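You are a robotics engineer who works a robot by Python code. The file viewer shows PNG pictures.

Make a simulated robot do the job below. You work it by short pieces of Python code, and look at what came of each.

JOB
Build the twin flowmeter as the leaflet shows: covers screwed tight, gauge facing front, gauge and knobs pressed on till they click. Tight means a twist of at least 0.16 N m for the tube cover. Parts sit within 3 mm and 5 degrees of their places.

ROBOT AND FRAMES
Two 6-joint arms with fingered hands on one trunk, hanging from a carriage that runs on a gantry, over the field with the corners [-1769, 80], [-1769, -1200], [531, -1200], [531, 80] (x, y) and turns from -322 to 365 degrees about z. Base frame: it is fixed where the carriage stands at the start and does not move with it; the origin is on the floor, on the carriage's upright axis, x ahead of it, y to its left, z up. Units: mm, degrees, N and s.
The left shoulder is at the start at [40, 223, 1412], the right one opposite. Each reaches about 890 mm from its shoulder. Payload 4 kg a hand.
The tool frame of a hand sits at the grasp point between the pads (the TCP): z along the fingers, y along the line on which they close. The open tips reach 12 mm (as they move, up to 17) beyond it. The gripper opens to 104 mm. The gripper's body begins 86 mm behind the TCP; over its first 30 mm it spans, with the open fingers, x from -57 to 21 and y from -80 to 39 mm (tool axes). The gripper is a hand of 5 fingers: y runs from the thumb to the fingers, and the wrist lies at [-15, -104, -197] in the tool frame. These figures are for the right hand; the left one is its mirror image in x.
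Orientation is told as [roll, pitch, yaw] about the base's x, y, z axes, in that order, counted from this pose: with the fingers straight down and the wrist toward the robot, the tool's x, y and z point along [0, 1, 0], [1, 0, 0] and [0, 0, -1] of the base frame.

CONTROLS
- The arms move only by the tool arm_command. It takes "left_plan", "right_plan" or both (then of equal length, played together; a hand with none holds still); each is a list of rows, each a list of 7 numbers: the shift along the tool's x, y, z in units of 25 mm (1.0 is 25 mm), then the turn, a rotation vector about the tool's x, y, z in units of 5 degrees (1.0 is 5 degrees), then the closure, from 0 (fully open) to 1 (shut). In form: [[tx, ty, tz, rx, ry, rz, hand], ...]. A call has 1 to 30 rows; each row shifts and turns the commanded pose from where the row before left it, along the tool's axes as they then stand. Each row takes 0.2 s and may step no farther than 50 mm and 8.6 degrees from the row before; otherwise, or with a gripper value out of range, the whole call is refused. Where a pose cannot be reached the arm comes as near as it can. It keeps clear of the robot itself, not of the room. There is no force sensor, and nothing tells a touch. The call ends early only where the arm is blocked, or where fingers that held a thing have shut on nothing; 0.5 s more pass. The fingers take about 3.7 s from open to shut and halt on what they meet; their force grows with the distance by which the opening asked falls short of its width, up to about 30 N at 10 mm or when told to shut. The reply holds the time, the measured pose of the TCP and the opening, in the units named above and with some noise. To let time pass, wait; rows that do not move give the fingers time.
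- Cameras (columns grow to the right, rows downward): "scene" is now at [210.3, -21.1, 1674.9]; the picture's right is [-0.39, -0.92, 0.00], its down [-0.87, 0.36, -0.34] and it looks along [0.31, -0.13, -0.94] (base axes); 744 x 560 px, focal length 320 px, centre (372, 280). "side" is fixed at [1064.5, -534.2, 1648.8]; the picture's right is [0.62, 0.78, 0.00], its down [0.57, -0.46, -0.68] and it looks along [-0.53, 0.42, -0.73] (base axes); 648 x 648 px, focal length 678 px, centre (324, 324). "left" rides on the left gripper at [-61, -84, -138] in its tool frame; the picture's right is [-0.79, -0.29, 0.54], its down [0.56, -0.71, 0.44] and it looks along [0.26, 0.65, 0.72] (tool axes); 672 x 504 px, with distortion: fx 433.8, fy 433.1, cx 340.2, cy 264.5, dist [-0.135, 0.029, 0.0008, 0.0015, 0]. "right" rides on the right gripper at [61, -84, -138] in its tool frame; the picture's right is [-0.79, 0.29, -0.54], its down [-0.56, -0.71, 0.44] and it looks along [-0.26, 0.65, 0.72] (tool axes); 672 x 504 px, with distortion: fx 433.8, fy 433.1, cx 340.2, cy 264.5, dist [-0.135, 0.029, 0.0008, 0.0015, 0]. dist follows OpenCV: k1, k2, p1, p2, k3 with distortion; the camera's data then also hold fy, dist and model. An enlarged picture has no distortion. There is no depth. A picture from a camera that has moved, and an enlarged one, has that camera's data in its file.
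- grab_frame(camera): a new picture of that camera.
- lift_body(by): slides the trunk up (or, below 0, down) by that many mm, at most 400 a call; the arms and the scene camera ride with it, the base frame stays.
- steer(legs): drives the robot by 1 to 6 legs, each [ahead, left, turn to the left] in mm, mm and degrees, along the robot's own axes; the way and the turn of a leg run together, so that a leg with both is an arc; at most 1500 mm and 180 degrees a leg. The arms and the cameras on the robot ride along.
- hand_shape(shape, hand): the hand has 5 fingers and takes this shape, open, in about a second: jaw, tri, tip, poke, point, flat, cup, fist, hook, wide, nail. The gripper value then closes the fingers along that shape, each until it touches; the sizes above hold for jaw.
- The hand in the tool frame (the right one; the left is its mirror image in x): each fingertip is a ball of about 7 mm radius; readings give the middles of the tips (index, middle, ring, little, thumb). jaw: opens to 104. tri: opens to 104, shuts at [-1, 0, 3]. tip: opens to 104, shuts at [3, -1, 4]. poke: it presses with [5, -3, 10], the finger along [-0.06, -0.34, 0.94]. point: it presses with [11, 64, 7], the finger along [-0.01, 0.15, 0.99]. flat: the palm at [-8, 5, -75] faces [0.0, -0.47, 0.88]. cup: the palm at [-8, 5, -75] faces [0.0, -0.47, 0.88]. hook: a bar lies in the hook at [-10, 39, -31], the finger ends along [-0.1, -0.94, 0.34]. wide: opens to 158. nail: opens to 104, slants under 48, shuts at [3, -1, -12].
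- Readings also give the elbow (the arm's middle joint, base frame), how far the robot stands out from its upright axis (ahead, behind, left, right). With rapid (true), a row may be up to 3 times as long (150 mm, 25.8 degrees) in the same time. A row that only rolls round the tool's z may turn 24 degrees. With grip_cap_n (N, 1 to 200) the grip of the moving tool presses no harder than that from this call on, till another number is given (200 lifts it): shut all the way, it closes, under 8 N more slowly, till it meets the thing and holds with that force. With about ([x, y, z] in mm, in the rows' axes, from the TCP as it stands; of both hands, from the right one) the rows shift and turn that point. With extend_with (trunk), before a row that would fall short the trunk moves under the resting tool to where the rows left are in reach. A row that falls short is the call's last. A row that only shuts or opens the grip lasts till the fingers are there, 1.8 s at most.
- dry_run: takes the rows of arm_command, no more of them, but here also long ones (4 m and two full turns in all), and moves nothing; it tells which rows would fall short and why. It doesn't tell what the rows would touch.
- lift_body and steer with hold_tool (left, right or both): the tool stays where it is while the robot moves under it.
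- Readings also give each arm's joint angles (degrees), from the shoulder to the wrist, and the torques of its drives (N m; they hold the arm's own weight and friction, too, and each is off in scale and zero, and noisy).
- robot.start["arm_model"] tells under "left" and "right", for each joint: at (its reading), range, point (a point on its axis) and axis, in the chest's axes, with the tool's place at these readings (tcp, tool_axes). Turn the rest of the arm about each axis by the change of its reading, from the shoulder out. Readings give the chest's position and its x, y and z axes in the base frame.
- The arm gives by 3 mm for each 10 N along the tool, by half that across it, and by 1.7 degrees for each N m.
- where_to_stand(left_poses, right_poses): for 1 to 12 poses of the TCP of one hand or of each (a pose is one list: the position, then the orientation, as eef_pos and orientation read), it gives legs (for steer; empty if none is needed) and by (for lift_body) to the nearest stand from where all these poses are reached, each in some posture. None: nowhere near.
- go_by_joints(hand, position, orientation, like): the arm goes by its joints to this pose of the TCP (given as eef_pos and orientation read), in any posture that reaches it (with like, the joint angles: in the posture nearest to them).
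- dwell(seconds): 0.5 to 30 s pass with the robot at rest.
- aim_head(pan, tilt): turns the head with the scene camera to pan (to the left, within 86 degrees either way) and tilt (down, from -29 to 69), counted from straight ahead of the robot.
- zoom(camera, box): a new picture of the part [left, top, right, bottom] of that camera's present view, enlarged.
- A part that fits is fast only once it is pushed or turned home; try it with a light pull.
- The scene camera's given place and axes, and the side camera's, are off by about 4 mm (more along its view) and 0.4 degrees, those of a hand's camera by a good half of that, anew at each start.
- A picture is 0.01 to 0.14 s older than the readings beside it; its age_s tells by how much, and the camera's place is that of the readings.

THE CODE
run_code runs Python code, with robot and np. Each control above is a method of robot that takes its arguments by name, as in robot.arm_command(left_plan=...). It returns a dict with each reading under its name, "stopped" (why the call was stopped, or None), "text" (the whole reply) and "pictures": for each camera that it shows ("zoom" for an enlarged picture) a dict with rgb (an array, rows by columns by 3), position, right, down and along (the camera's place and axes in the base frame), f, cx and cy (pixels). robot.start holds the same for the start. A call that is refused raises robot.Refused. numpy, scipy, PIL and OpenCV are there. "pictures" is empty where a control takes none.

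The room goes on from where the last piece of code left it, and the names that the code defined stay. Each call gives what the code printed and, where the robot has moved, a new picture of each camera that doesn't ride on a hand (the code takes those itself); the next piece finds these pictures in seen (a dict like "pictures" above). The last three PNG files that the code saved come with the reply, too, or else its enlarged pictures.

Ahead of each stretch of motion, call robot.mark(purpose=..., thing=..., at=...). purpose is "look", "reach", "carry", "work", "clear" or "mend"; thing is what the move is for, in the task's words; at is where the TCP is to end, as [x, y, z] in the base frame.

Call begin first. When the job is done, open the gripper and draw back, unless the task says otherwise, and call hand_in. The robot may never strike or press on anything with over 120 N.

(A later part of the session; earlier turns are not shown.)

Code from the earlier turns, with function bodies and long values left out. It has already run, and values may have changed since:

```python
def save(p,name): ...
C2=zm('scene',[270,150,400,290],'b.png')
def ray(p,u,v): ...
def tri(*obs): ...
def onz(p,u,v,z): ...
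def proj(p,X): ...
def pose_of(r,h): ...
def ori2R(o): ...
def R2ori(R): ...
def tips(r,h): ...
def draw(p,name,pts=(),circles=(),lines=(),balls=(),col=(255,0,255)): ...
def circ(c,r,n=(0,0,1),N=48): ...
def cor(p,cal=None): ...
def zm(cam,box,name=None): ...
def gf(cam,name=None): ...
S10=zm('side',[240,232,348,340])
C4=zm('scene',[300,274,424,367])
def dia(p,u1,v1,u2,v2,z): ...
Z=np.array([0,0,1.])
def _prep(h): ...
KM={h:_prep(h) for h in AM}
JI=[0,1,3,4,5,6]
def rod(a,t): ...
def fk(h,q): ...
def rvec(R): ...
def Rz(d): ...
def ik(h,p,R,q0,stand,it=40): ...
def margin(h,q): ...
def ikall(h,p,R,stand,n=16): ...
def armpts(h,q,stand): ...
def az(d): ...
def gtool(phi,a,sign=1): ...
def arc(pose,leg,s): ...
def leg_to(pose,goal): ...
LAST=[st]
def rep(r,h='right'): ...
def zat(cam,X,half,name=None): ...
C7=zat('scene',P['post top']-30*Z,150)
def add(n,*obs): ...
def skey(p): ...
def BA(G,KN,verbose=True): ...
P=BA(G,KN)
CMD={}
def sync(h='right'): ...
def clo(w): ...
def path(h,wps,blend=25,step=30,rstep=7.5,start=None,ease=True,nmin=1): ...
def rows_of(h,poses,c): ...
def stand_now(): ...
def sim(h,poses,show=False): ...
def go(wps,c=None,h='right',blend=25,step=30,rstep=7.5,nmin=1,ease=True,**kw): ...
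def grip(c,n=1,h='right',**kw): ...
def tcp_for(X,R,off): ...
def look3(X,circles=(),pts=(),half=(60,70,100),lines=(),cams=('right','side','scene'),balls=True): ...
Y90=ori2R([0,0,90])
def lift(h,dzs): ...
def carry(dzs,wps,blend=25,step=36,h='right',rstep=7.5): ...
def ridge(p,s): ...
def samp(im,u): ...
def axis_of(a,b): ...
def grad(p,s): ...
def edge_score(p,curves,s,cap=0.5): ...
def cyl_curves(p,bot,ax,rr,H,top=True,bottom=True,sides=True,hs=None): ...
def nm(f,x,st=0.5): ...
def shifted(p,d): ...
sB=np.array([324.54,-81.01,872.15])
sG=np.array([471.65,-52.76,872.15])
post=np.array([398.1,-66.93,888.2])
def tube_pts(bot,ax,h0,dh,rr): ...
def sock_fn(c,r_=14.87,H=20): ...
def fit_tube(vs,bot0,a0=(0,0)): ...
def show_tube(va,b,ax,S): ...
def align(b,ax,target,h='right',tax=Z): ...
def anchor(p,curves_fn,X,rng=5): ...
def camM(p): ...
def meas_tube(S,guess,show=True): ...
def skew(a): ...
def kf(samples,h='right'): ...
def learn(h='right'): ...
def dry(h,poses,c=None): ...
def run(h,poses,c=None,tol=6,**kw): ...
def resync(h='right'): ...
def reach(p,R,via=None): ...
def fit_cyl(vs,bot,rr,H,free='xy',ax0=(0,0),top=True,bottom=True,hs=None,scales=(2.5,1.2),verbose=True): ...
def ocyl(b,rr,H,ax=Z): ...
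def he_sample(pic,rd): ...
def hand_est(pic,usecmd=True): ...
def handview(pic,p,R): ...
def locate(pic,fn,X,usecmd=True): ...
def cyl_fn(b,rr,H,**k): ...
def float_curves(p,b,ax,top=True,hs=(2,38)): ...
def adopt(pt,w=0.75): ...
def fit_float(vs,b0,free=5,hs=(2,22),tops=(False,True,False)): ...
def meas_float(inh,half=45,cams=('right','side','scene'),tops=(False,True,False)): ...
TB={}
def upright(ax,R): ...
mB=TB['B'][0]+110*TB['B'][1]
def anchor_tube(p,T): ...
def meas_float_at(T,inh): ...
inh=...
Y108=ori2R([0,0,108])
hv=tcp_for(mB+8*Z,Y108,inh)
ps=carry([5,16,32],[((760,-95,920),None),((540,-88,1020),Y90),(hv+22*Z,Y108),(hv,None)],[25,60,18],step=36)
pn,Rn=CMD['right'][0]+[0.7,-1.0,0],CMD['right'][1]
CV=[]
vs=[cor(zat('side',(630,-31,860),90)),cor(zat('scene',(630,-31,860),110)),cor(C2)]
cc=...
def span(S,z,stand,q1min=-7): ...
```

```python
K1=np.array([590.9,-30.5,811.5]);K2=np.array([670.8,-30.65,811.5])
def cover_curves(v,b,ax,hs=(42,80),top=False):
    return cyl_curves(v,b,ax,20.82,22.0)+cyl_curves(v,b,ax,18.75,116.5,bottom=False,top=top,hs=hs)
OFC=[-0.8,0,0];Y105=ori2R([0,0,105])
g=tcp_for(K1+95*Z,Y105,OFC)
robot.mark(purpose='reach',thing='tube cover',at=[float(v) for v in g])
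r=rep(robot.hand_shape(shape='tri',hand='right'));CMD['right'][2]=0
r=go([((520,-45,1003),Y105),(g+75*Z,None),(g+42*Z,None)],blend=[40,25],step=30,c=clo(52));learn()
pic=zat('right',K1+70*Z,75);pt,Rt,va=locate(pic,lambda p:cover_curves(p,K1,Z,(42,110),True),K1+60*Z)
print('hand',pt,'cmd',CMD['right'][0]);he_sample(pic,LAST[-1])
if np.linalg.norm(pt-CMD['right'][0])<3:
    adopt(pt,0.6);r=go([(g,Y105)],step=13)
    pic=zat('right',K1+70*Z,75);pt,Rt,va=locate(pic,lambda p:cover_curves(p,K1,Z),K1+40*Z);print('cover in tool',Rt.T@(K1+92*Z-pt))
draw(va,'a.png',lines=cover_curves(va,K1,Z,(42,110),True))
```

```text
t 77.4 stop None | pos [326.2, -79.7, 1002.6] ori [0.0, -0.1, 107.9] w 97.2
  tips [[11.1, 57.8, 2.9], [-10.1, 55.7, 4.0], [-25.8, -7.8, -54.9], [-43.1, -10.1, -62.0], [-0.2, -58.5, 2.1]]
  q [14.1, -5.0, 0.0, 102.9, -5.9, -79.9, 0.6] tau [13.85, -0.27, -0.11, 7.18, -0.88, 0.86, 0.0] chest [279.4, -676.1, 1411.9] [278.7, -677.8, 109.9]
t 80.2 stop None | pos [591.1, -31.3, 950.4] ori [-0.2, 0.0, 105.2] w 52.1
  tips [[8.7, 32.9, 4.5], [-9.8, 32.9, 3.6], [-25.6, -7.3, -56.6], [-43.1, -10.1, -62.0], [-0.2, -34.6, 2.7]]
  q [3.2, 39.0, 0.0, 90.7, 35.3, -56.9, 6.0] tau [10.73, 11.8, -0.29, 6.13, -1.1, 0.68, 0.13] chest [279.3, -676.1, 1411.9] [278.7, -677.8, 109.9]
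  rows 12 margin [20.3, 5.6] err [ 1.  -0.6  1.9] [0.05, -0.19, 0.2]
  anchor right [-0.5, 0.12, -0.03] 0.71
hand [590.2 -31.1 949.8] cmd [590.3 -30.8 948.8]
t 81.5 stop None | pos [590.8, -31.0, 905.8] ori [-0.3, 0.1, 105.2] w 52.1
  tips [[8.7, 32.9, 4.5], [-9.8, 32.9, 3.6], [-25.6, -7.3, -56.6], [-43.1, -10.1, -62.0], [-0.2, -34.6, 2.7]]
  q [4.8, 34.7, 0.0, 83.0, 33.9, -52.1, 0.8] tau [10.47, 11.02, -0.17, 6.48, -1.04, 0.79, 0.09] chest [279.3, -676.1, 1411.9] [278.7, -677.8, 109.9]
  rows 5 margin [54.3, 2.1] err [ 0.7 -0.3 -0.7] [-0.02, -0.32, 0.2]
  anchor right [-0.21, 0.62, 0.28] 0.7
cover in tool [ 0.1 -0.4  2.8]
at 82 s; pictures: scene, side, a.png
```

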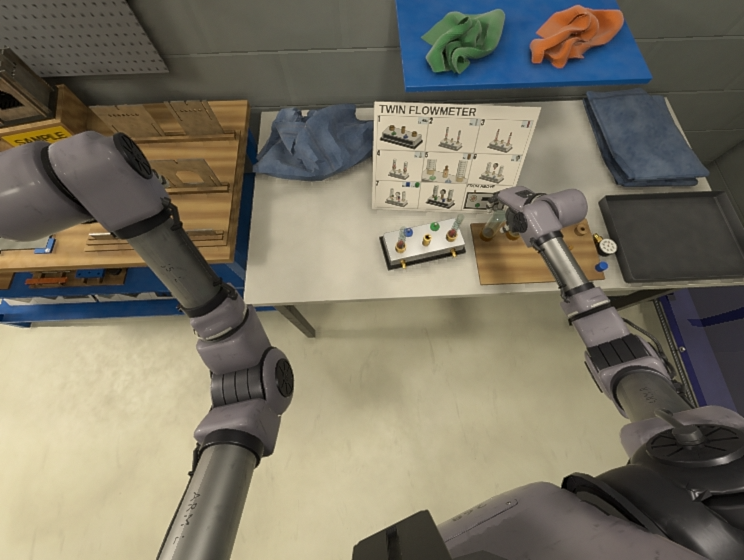

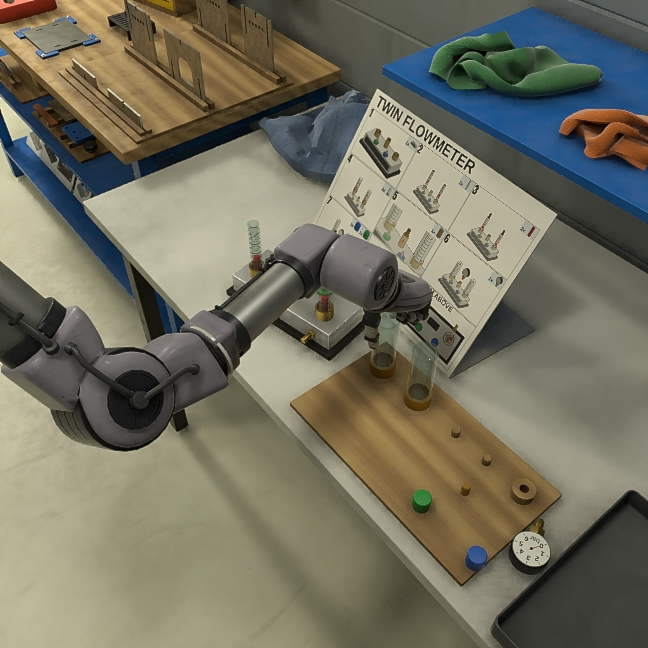

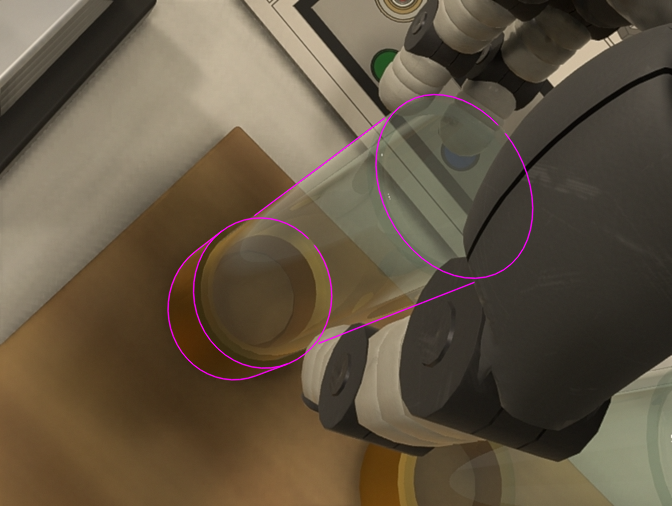

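```python
q=np.array(LAST[-1]['right_joint angles'])
for z,y in ((1070,150),(1070,180),(990,200),(950,220),(950,150),(950,60),(950,20),(950,-20)):
    q,ok=ik('right',[*sG[:2],z],ori2R([0,0,y]),q,stand_now());A=armpts('right',q,stand_now());ax5=Rz(109.9)@fk('right',q)[3][5]
    print(z,y,q,'wrist',A[5].round(),'forearm end',(A[5]+62.7*ax5*np.sign(ax5@(A[4]-A[5]))).round())
r=grip(1.0,4,grip_cap_n=14)
robot.mark(purpose='carry',thing='tube cover',at=[float(sG[0]),float(sG[1]),955])
Y170=ori2R([0,0,170]);inh=np.array([-0.6,-0.5,95])
hv=tcp_for([*sG[:2],972],Y170,inh)
ps=carry([5,18],[((585,-35,1075),ori2R([0,0,140])),((520,-48,1090),ori2R([0,0,160])),(hv+20*Z,Y170),(hv,None)],[40,30,15],step=32)
r=run('right',ps);learn()
def fit_cover(vs,b0,a0=(0,0),hs=(42,80),wz=0.01):
    best=None
    for d in ((0,0),(3,0),(-3,0),(0,3),(0,-3)):
        x=np.r_[b0+[*d,0],a0[0]-d[0]*0.6,a0[1]-d[1]*0.6]
        for s in (3,1.3): x,f=nm(lambda x:-sum(edge_score(v,cover_curves(v,x[:3],axis_of(*x[3:]),hs,True),s) for v in vs)+wz*(x[2]-b0[2])**2,x,0.7)
        if best is None or f<best[0]: best=(f,x)
    f,x=best;print('cover bottom',np.round(x[:3],2).tolist(),'tilt',np.round(x[3:],2).tolist(),round(-f/len(vs),2));return x[:3],axis_of(*x[3:])
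V=[zat(c,np.r_[sG[:2],z],hf) for c,z,hf in (('right',985,90),('side',970,120),('scene',985,130))]
p,R=hand_est(V[0]);v0=handview(V[0],p,R);he_sample(V[0],LAST[-1])
vs=[anchor(v,sock_fn(sG),sG,3) for v in (v0,cor(V[1]),cor(V[2]))]
b,ax=fit_cover(vs,p+R@inh);print('offset',b-sG,'in hand',R.T@(b-p),np.round(R.T@ax,4).tolist())
for v,n in zip(vs,'abc'): draw(v,n+'.png',lines=cover_curves(v,b,ax,top=True),circles=[(sG,14.87)],col=(0,255,255))
```

```text
1070 150 [ 17.   39.    0.  103.   60.6 -84.3 -27.5] wrist [ 570.  -92. 1267.] forearm end [ 522. -129. 1285.]
1070 180 [  28.    35.9    0.    89.1   70.9 -100.9  -58.7] wrist [ 576.  -38. 1267.] forearm end [ 533.  -70. 1299.]
990 200 [  34.    27.5    0.    68.2   61.6 -107.5  -89.4] wrist [ 565.   -3. 1187.] forearm end [ 518.  -21. 1225.]
950 220 [  44.7   21.1    0.    44.2   46.7 -110.9 -118.8] wrist [ 542.   26. 1147.] forearm end [ 489.   21. 1180.]
950 150 [ 13.4  30.3   0.   89.1  54.2 -74.3 -41.3] wrist [ 570.  -92. 1147.] forearm end [ 517. -116. 1172.]
950 60 [ 11.8   6.8   0.   90.1 -21.3 -77.7  50. ] wrist [ 432. -151. 1147.] forearm end [ 378. -164. 1118.]
950 20 [ 22.5   2.    0.   73.7 -35.3 -94.6  85.7] wrist [ 379. -103. 1147.] forearm end [ 330. -115. 1110.]
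950 -20 [  36.6    2.7    0.    51.9  -28.2 -110.6  123. ] wrist [ 368.  -31. 1147.] forearm end [ 317.  -49. 1116.]
t 83.5 stop None | pos [590.5, -30.5, 905.7] ori [-0.3, 0.0, 105.2] w 29.1
  tips [[6.7, 21.1, 3.4], [-9.1, 21.1, 4.0], [-26.5, -6.9, -62.0], [-41.7, -8.5, -66.8], [0.5, -24.5, 2.6]]
  q [4.9, 34.6, 0.0, 82.9, 33.8, -52.1, 0.8] tau [10.57, 11.51, -0.19, 5.89, -0.95, 0.6, 0.05] chest [279.3, -676.0, 1411.9] [278.7, -677.8, 109.9]
  rows 4 margin [57.6, 0.7] err [ 0.4  0.2 -0.8] [0.08, -0.29, 0.2]
t 86.6 stop None | pos [472.3, -52.7, 1066.5] ori [0.0, 0.1, 170.0] w 29.2
  tips [[6.7, 21.1, 3.4], [-9.9, 20.5, 3.0], [-26.5, -5.3, -65.4], [-43.2, -7.6, -70.6], [0.5, -24.5, 2.6]]
  q [23.9, 37.6, 0.0, 93.5, 69.2, -94.2, -49.3] tau [15.1, 10.62, -0.01, 6.24, -0.09, 0.65, 0.14] chest [279.4, -676.1, 1411.9] [278.7, -677.8, 109.9]
  rows 13 margin [20.1, 8.9] err [ 1.2  0.6 -0.5] [-0.02, -0.1, 0.0]
  anchor right [-0.05, -0.09, -0.01] 1.18
  anchor side [0.0, -0.02, -0.01] 1.19
  anchor scene [0.46, -0.29, -0.01] 1.31
cover bottom [473.81, -51.73, 972.98] tilt [0.61, -0.73] 0.99
offset [  2.2   1.  100.8] in hand [-1.1 -1.  93.7] [0.0114, -0.0139, -0.9998]
at 87 s; pictures: scene, side, a.png, b.png, c.png
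```

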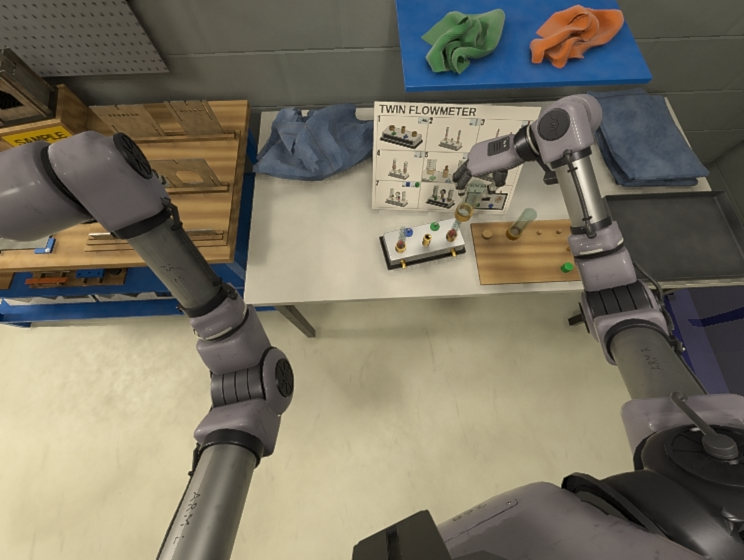

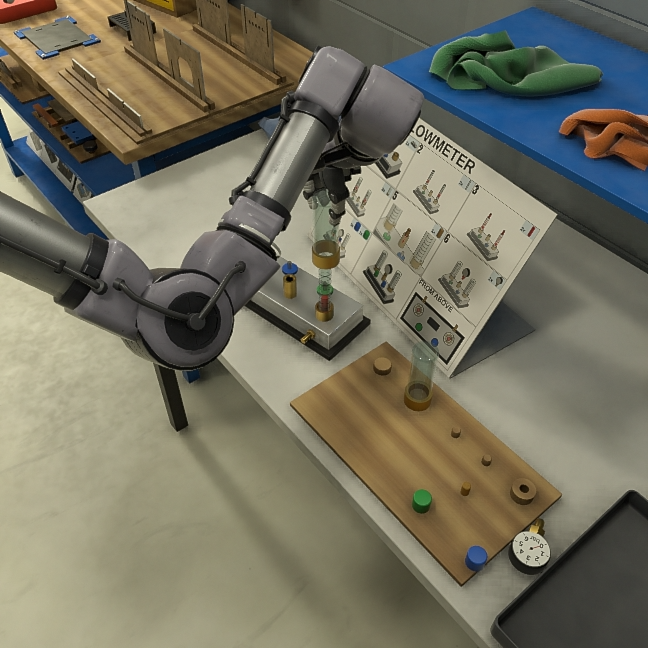

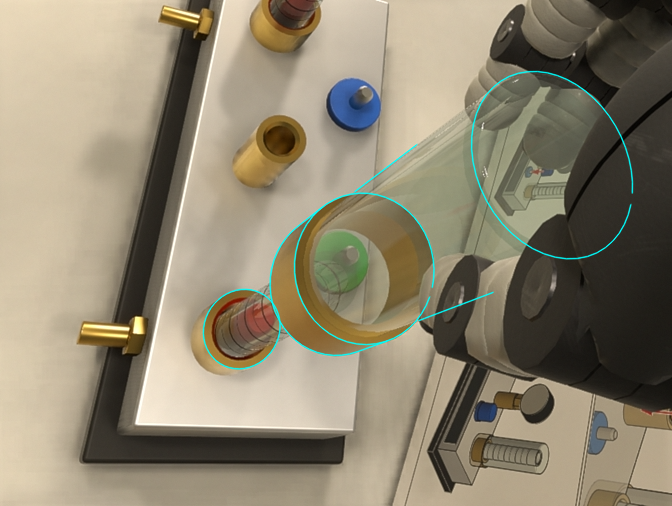

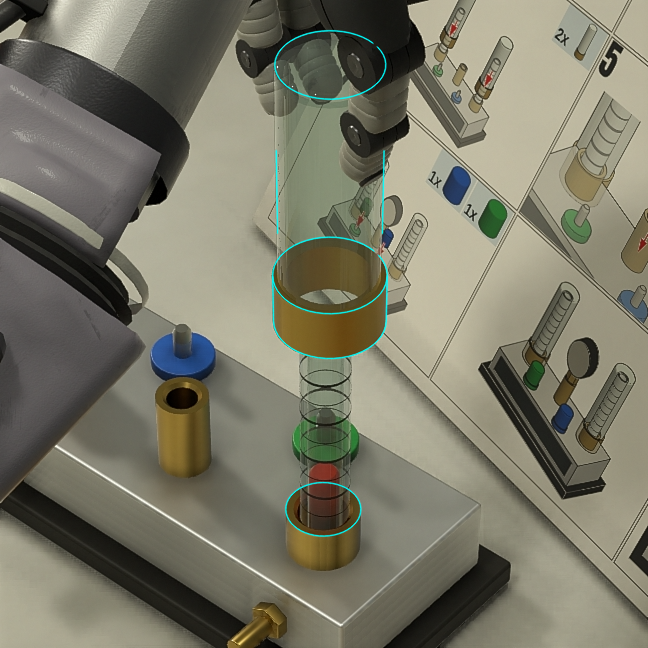

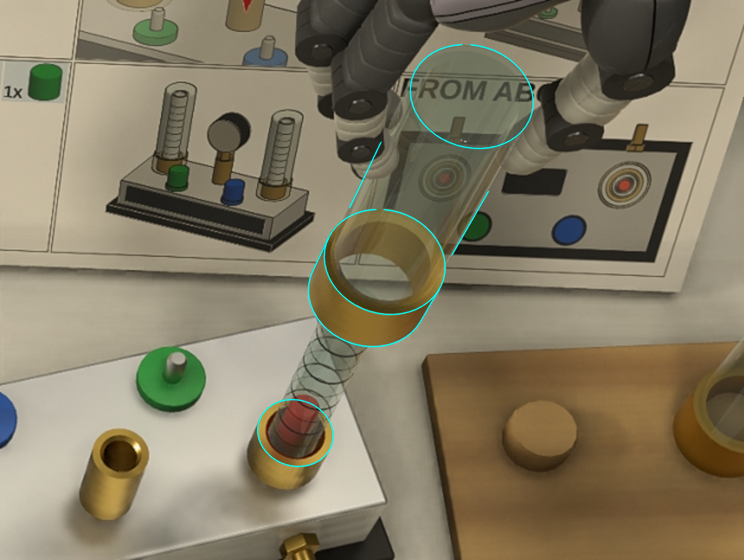

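```python
inh=R.T@(b-p);inax=R.T@ax;adopt(p,0.6)
def cover_pose(bot,yaw):
    R=ori2R([0,0,yaw]);R=upright(R@inax,R);return tcp_for(bot,R,inh),R
zs=[970,963,951,936,920,905,892,882,877];ys=[170,170,173,179,186,193,199,203,205]
r=run('right',[cover_pose([*sG[:2],z],y) for z,y in zip(zs,ys)]);learn()
def base_fn(p):
    return cyl_curves(p,post-36*Z,Z,10.94,36)+[circ(post,8.1)]+[circ(dG,DR),circ(dB,DR)]
vs0=[cor(S10),cor(C4),cor(C7)];DD=[]
for k in ('stemG top','stemB top'):
    x=np.r_[P[k]-14.5*Z,13.3]
    for s in (2,1): x,f=nm(lambda x:-sum(edge_score(v,cyl_curves(v,np.r_[x[:2],852.2],Z,x[3],x[2]-852.2),s) for v in vs0),x)
    print(k,np.round(x,2).tolist());DD.append(x)
dG,dB,DR=DD[0][:3],DD[1][:3],(DD[0][3]+DD[1][3])/2
def meas_cover(S,cams=('right','side','scene')):
    V=[zat(c,X,hf) for c,X,hf in (('right',S*0.75+post*0.25,95),('side',S*0.7+post*0.3+20*Z,105),('scene',S*0.75+post*0.25+20*Z,125))]
    p,R=hand_est(V[0]);v0=handview(V[0],p,R);he_sample(V[0],LAST[-1])
    vs=[anchor(v,base_fn,post,2.2) for v in (v0,cor(V[1]),cor(V[2])) if v['cam'] in cams]
    if 'right' in cams: p=p+vs[0]['position']-v0['position']
    b,ax=fit_cover(vs,p+R@inh,wz=0.003);print('offset',b-S,'in hand',R.T@(b-p),np.round(R.T@ax,4).tolist(),'hand-cmd',p-CMD['right'][0])
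    for v,n in zip(vs,'abc'): draw(v,n+'.png',lines=cover_curves(v,b,ax,top=True)+base_fn(v),col=(0,255,255))
    return b,ax,p,R
b,ax,p,R=meas_cover(sG)
```

```text
t 88.8 stop None | pos [468.4, -53.0, 971.2] ori [0.5, 0.6, -154.8] w 29.2
  tips [[6.7, 21.1, 3.4], [-9.9, 20.5, 3.0], [-26.5, -5.3, -65.4], [-43.2, -7.6, -70.6], [0.5, -24.5, 2.6]]
  q [36.7, 24.8, 0.0, 61.4, 56.6, -108.7, -97.4] tau [18.77, 7.23, 0.08, 6.55, -0.15, -0.07, 0.02] chest [279.4, -676.2, 1411.9] [278.7, -677.8, 109.9]
  rows 9 margin [6.4, 9.1] err [-1.1  0.8  0.6] [0.06, 0.24, 0.2]
stemG top [429.04, -17.21, 857.71, 13.82]
stemB top [350.71, -32.32, 857.92, 13.74]
  anchor right [-1.28, -1.0, 0.97] 0.55
  anchor side [-0.04, -0.1, -0.02] 1.09
  anchor scene [0.38, -0.1, 0.03] 1.42
cover bottom [469.74, -53.24, 878.08] tilt [0.15, -0.24] 0.87
offset [-1.9 -0.5  5.9] in hand [-1.4 -1.1 93.8] [0.015, -0.0117, -0.9998] hand-cmd [-1.4 -0.9  1.1]
at 89 s; pictures: scene, side, a.png, b.png, c.png
```

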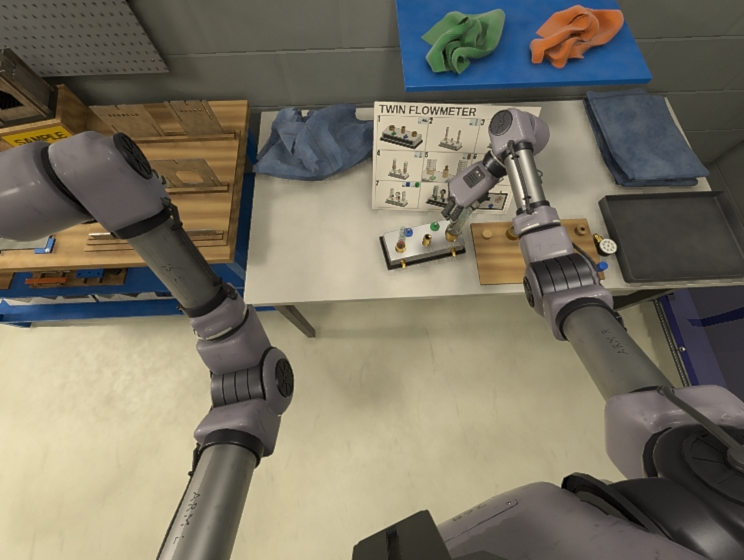

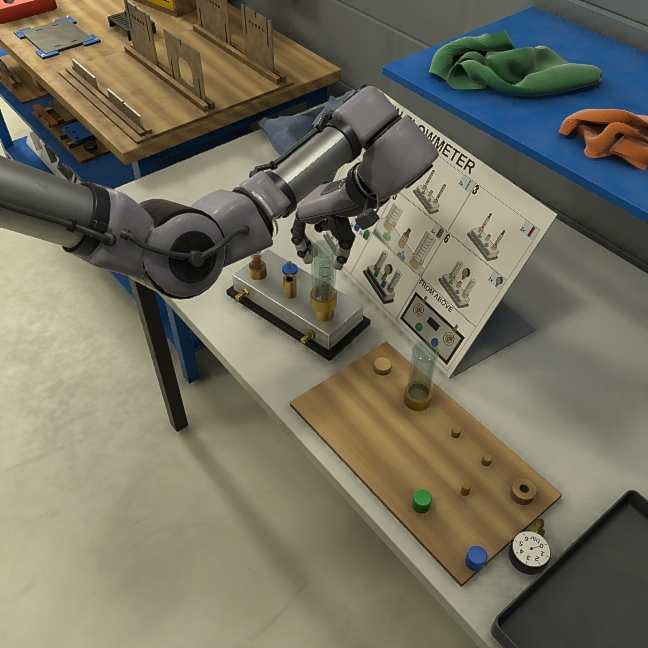

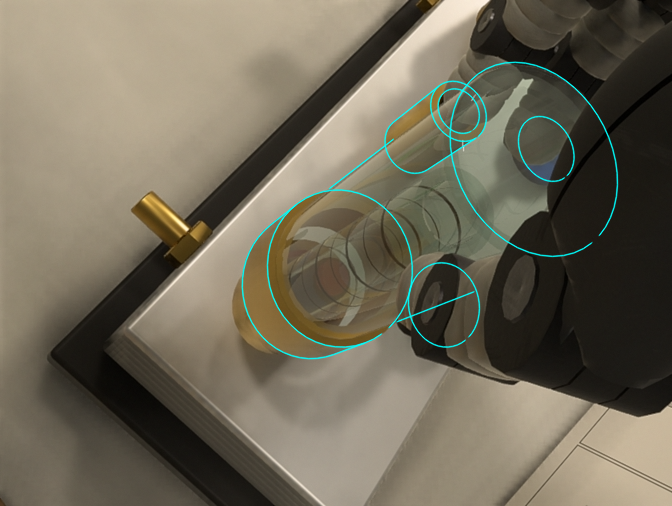

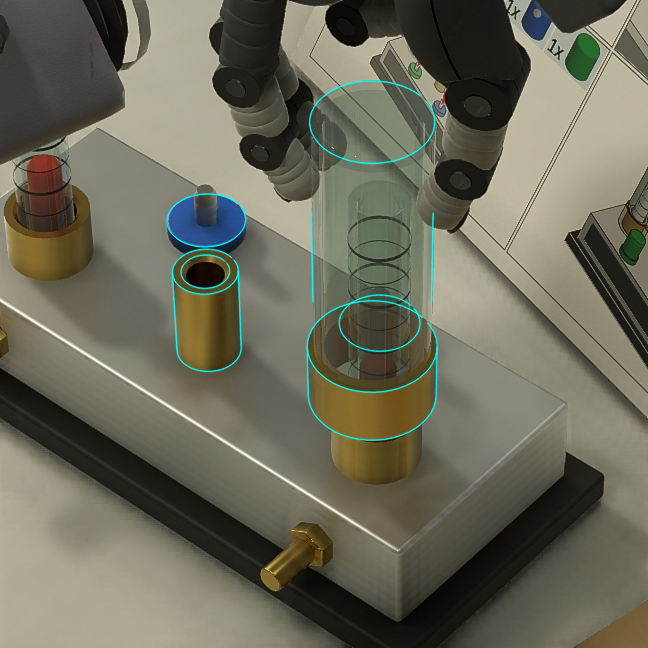

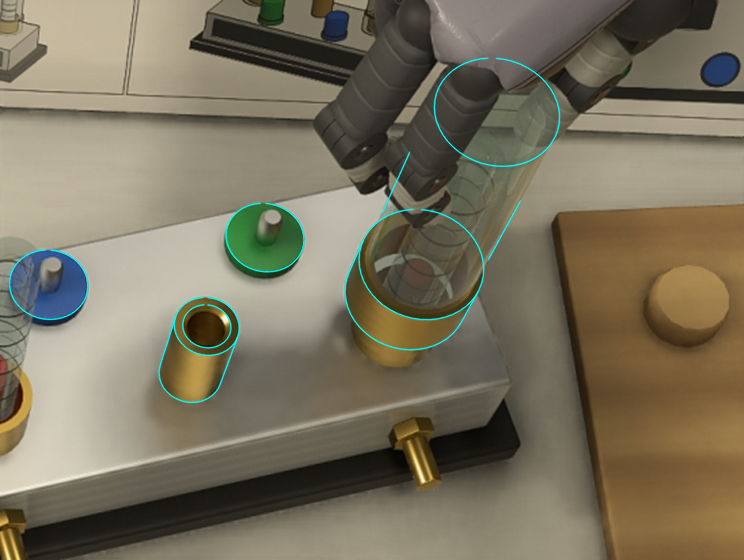

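```python
inh=(inh+R.T@(b-p))/2;inax=(inax+R.T@ax)/2;inax/=np.linalg.norm(inax);adopt(p,0.85)
r=run('right',[cover_pose([*sG[:2],z],205) for z in (877,875,872.5,870,867.5,865)])
b,ax,p,R=meas_cover(sG)
```

```text
t 90.2 stop None | pos [470.0, -53.3, 957.3] ori [0.6, 0.6, -154.8] w 29.2
  tips [[6.7, 21.1, 3.4], [-9.9, 20.5, 3.0], [-26.5, -5.3, -65.4], [-43.2, -7.6, -70.6], [0.5, -24.5, 2.6]]
  q [37.1, 24.3, 0.0, 58.2, 55.3, -107.0, -99.7] tau [19.53, 6.81, -0.15, 7.07, -0.12, -0.08, 0.02] chest [279.3, -676.3, 1411.9] [278.7, -677.8, 109.9]
  rows 6 margin [6.3, 0.6] err [ 0.4  0.4 -1.4] [0.09, 0.19, 0.2]
  anchor right [-0.7, -0.75, 0.56] 0.5
  anchor side [-0.05, -0.1, -0.02] 1.12
  anchor scene [0.52, -0.2, 0.01] 1.43
cover bottom [470.78, -53.18, 864.03] tilt [0.1, -0.15] 0.85
offset [-0.9 -0.4 -8.1] in hand [-1.8 -0.8 94.4] [0.0151, -0.0113, -0.9998] hand-cmd [-0.2 -0.8 -0.3]
at 90 s; pictures: scene, side, a.png, b.png, c.png
```

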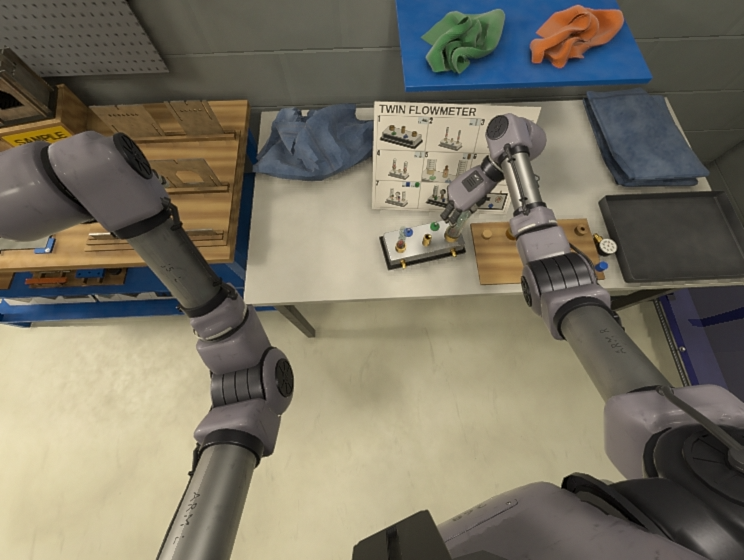

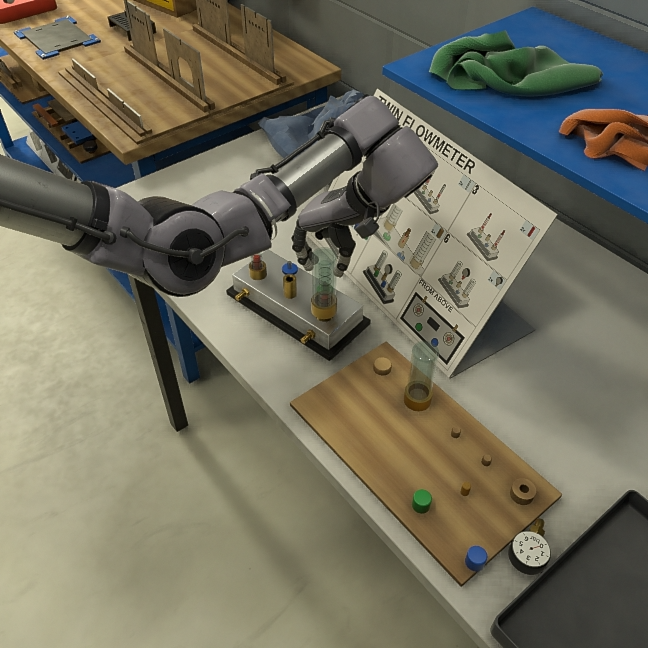

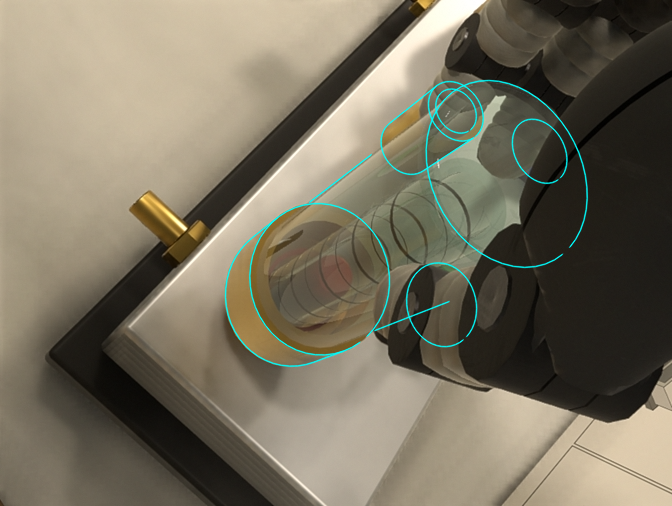

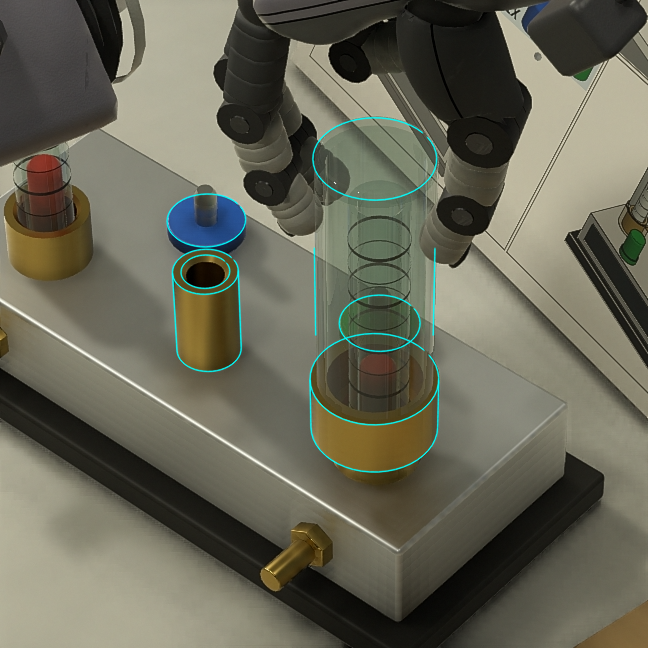

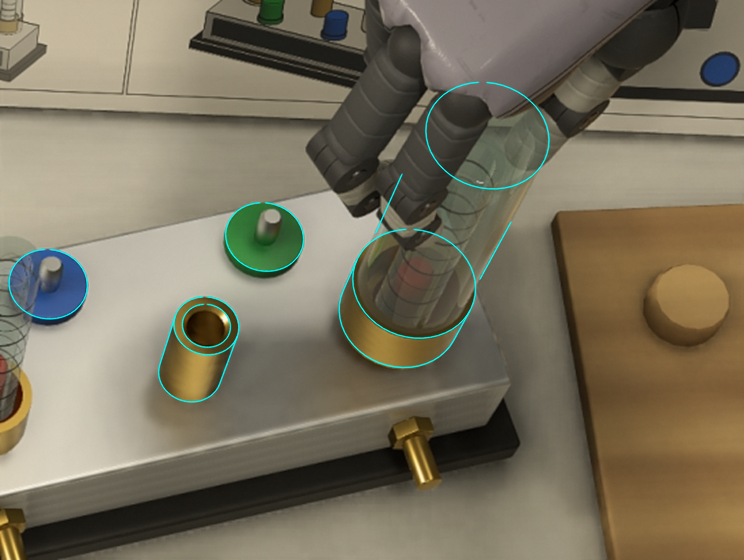

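```python
def greg(q):
    m=KM['right'];R=np.eye(3);t=np.zeros(3);pts=[];ax=[];Rs=[]
    for i in JI:
        p=m['p'][i];pts.append((R@p+t)/1000);ax.append(R@m['a'][i]);Ri=rod(m['a'][i],np.radians(q[i]-m['at'][i]));t=t+R@(p-Ri@p);R=R@Ri;Rs.append(R)
    Y=np.zeros((6,30))
    for j in range(6):
        w=np.cross(Z*9.81,ax[j])
        for k in range(j,6): Y[j,4*k]=w@(pts[k]-pts[j]);Y[j,4*k+1:4*k+4]=w@Rs[k]*0.1
        Y[j,24+j]=0.1
    return Y
SIG=np.array([.45,.4,.3,.09,.08,.055])
FREE=[x for x in LAST if x['clock'] not in (25.4,40.9)]
def fitgrav():
    global GP
    A=np.vstack([greg(x['right_joint angles'])/SIG[:,None] for x in FREE]);y=np.concatenate([np.array(x['right_joint torques'])[JI]/SIG for x in FREE])
    GP=np.linalg.solve(A.T@A+0.05*np.eye(30),A.T@y);return (y-A@GP).reshape(-1,6).std(0)*SIG
print(np.round(fitgrav(),3).tolist())
def tres(x): return np.array(x['right_joint torques'])[JI]-greg(x['right_joint angles'])@GP
def wrench(x,show=True):
    """force (N) and twist about z (N m) that the hand exerts"""
    pp,RR,pts,ax=fk('right',x['right_joint angles']);Rc=Rz(x['robot x, y, heading'][2])
    J=np.hstack([np.cross(ax[JI],(pp-pts[JI])/1000)@Rc.T,ax[JI]@Rc.T])/SIG[:,None]
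    Pr=np.diag(1/np.array([4,4,20,.15,.15,1.0])**2);C=np.linalg.inv(J.T@J+Pr);w=C@J.T@(tres(x)/SIG)
    if show: print('  force',w[:3],'moment',np.round(w[3:],2).tolist(),'sd Fz,Mz',round(C[2,2]**.5,1),round(C[5,5]**.5,2),'tau res',np.round(tres(x),2).tolist())
    return w
wrench(LAST[-1]);[wrench(x) for x in LAST if x['clock'] in (25.4,40.9)]
CMD['right'][0]=CMD['right'][0]+np.array([-0.7,-0.4,-0.6])
r=run('right',[cover_pose([*sG[:2],z],205) for z in (862,859.5,857.5,856)]);wrench(r)
b,ax,p,R=meas_cover(sG,('side','scene'))
```

```text
[0.408, 0.335, 0.271, 0.066, 0.074, 0.056]
  force [-0.3  0.4  1.3] moment [-0.0, -0.12, 0.09] sd Fz,Mz 0.7 0.09 tau res [0.85, -0.28, 0.58, -0.04, -0.03, -0.03]
  force [ 0.3  0.6 -7.7] moment [0.17, -0.04, -0.07] sd Fz,Mz 0.8 0.1 tau res [-4.31, -0.13, -2.73, 0.42, -0.5, -0.03]
  force [-0.2  1.1 -2.6] moment [-0.03, 0.09, 0.05] sd Fz,Mz 0.9 0.1 tau res [-0.69, -0.07, -0.82, 0.33, -0.03, 0.01]
t 91.3 stop None | pos [471.5, -52.9, 951.0] ori [0.5, 0.6, -154.8] w 29.2
  tips [[6.7, 21.1, 3.4], [-9.9, 20.5, 3.0], [-26.5, -5.3, -65.4], [-43.2, -7.6, -70.6], [-0.2, -24.3, 2.6]]
  q [37.6, 24.0, 0.0, 56.3, 54.7, -106.2, -101.0] tau [16.71, 7.59, -0.14, 5.23, -0.65, 0.66, -0.13] chest [279.3, -676.3, 1412.0] [278.7, -677.9, 109.9]
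  rows 4 margin [8.1, 0.6] err [1.9 0.8 1.3] [0.18, 0.23, 0.2]
  force [ 1.4  2.7 -6.4] moment [0.02, 0.07, -0.01] sd Fz,Mz 0.7 0.09 tau res [-2.07, 0.57, -1.26, -0.57, 0.73, -0.18]
  anchor side [-0.05, -0.12, -0.02] 1.13
  anchor scene [0.46, -0.22, -0.01] 1.43
cover bottom [471.45, -52.72, 858.28] tilt [0.18, -0.05] 0.91
offset [ -0.2   0.  -13.9] in hand [-1.6  0.3 92.3] [0.0121, -0.0136, -0.9998] hand-cmd [1.5 0.1 0.9]
at 91 s; pictures: scene, side, a.png, b.png
```

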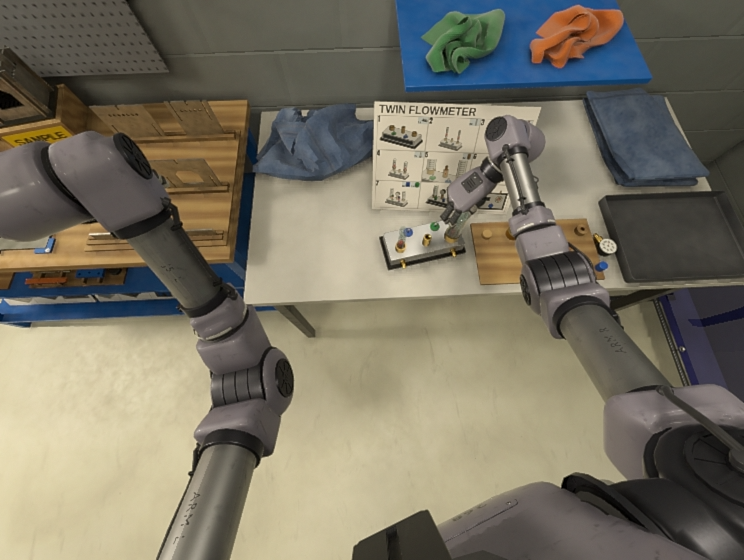

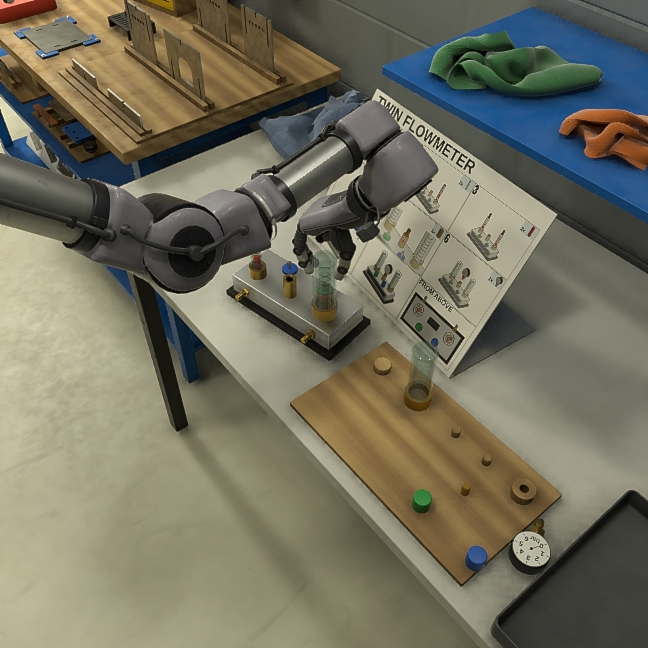

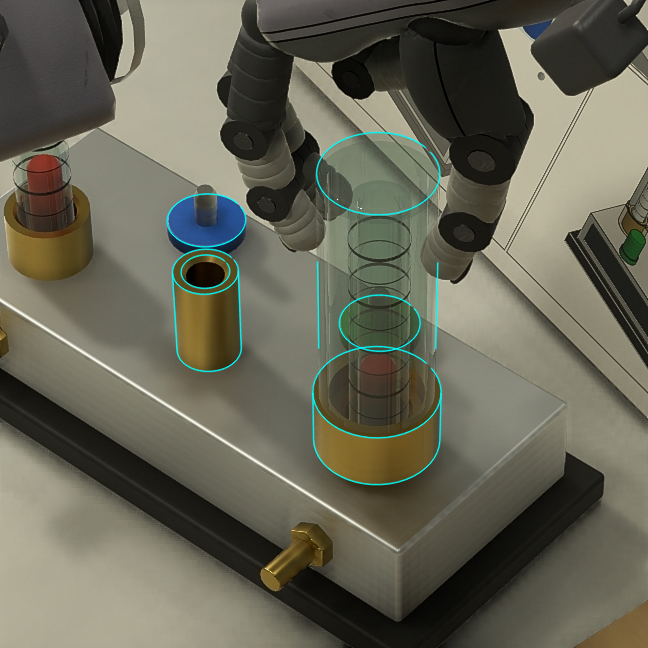

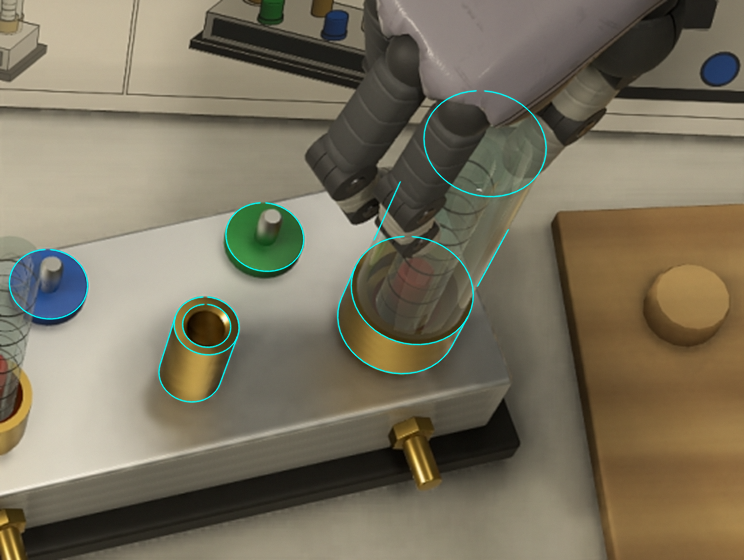

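```python
robot.mark(purpose='work',thing='tube cover',at=[float(sG[0]),float(sG[1]),946])
SC=dict(S=sG,z=856.0,yaw=205.0,xy=sG[:2]+[-0.2,-0.3])
def screw(yaw1,z1,dstep=8.4,c=None,**kw):
    d=abs(yaw1-SC['yaw']);n=int(np.ceil(d/dstep+0.9));w=np.ones(n);w[0]=w[-1]=0.55;s=np.cumsum(w)/w.sum()
    ps=[cover_pose([*SC['xy'],SC['z']+(z1-SC['z'])*t],SC['yaw']+(yaw1-SC['yaw'])*t) for t in s]
    r=run('right',ps,c,**kw);SC['yaw']=yaw1;SC['z']=z1;return wrench(r)
w=screw(105,855.2)
b,ax,p,R=meas_cover(sG)
```

```text
t 94.3 stop None | pos [471.1, -50.9, 950.4] ori [0.9, 0.9, 105.2] w 29.1
  tips [[7.1, 20.0, 3.3], [-9.6, 18.6, 3.3], [-26.5, -5.3, -65.4], [-43.2, -7.6, -70.6], [-1.2, -25.0, 3.4]]
  q [7.7, 20.6, 0.0, 97.0, 17.4, -68.2, 7.7] tau [11.3, 7.94, 0.06, 5.31, -1.67, 1.13, -0.1] chest [279.1, -676.4, 1411.9] [278.7, -677.8, 109.9]
  rows 13 margin [11.0, 9.3] err [ 0.2 -0.   1.5] [-0.2, 0.09, 0.19]
  force [ 2.3  5.7 -5.5] moment [0.1, -0.04, -0.02] sd Fz,Mz 0.8 0.1 tau res [-0.8, 1.01, -1.91, -0.67, 0.37, -0.15]
  anchor right [-0.98, 0.98, 0.57] 1.22
  anchor side [-0.05, -0.1, -0.02] 1.13
  anchor scene [0.34, -0.07, 0.04] 1.53
cover bottom [471.61, -52.7, 857.73] tilt [-0.45, -0.37] 0.96
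offset [ -0.    0.1 -14.4] in hand [-1.8 -1.9 92.7] [0.024, -0.0182, -0.9995] hand-cmd [-0.6  1.1  1.6]
at 94 s; pictures: scene, side, a.png, b.png, c.png
```

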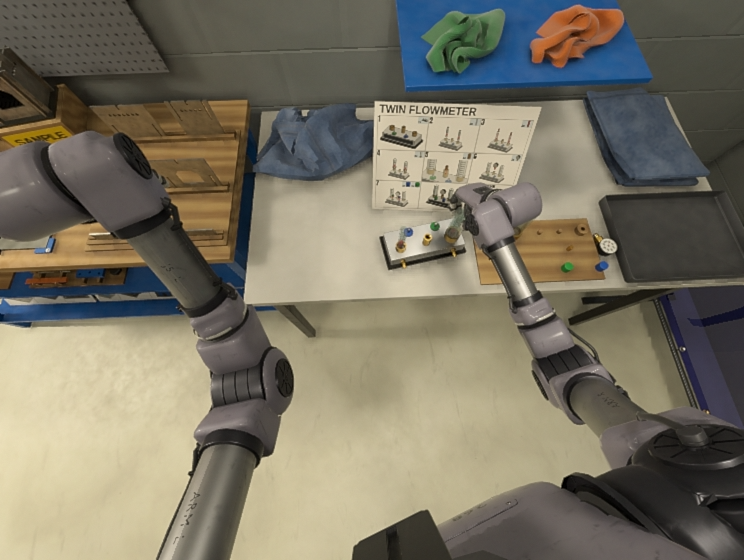

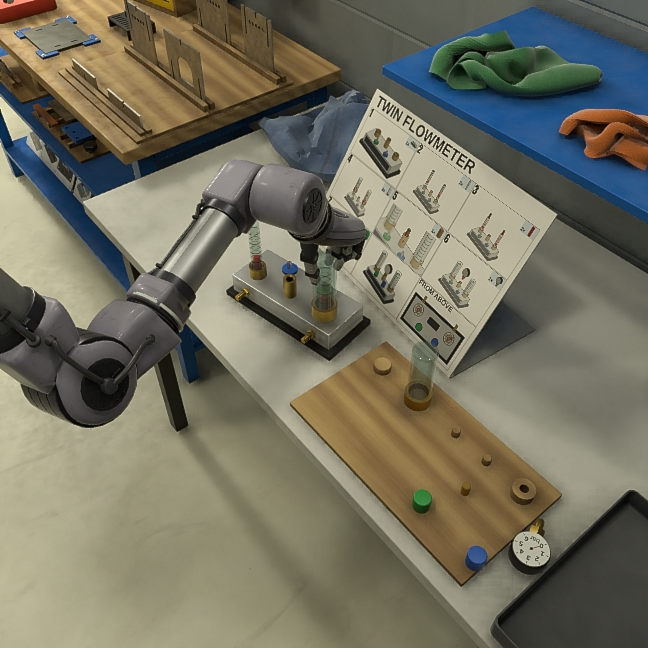

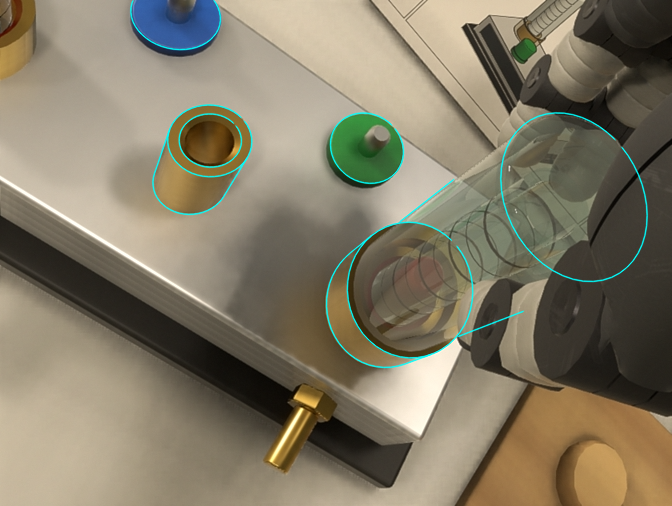

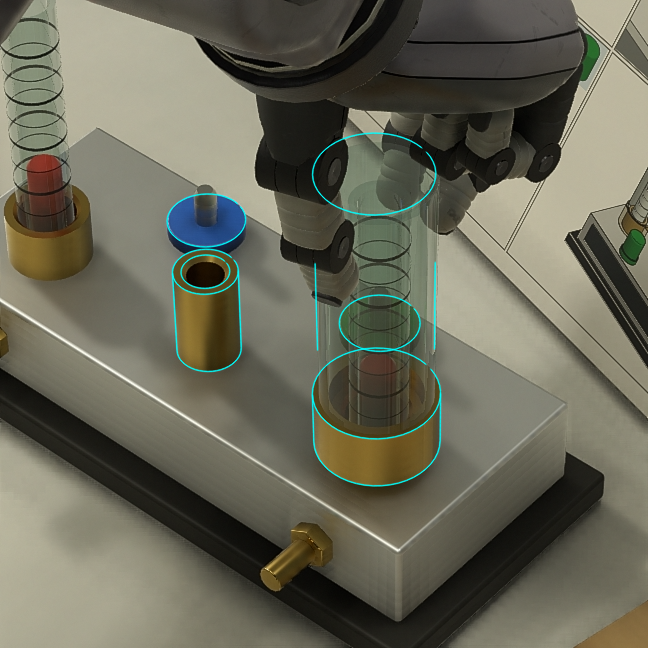

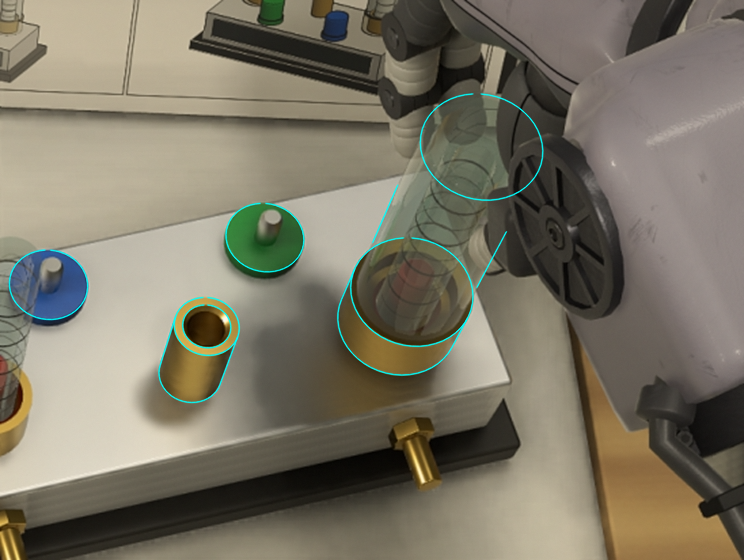

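```python
def cover_z(S,name='a.png',z0=None):
    v=anchor(cor(zat('side',S*0.6+post*0.4,75)),base_fn,post,1.5)
    fn=lambda z:cyl_curves(v,np.r_[S[:2],z],Z,20.82,22.0)
    z=max((edge_score(v,fn(z),1.2),z) for z in np.arange(848,862,0.05))[1]
    draw(v,name,lines=fn(z)+base_fn(v),col=(0,255,255));print('  cover z',round(z,2));return z
def relieve(w,k=0.2): SC['xy']=SC['xy']-k*w[:2]
cover_z(sG,'b.png')
relieve(w)
w=screw(-15,854.6)
cover_z(sG)
```

```text
anchor side [-0.08, -0.1, 0.01] 1.1
  cover z 857.85
t 97.8 stop None | pos [473.9, -52.5, 951.9] ori [1.0, 0.9, -14.9] w 27.7
  tips [[6.5, 19.8, 5.1], [-9.6, 18.6, 3.3], [-26.5, -5.3, -65.4], [-43.2, -7.6, -70.6], [-0.2, -25.3, 3.4]]
  q [33.6, 2.7, 0.0, 57.0, -29.7, -108.7, 118.1] tau [15.39, 3.07, -0.13, 5.67, -1.21, -0.67, -0.03] chest [279.2, -675.8, 1411.9] [278.7, -677.8, 109.9]
  rows 16 margin [6.2, 7.7] err [0.7 2.3 3.6] [0.28, 0.1, 0.09]
  force [ 2.7 -2.1 -3. ] moment [0.05, 0.03, 0.09] sd Fz,Mz 0.6 0.09 tau res [-3.28, 1.04, -0.9, 0.15, -0.39, -0.08]
  anchor side [-0.07, -0.08, 0.01] 1.04
  cover z 857.2
at 98 s; pictures: scene, side, b.png, a.png
```

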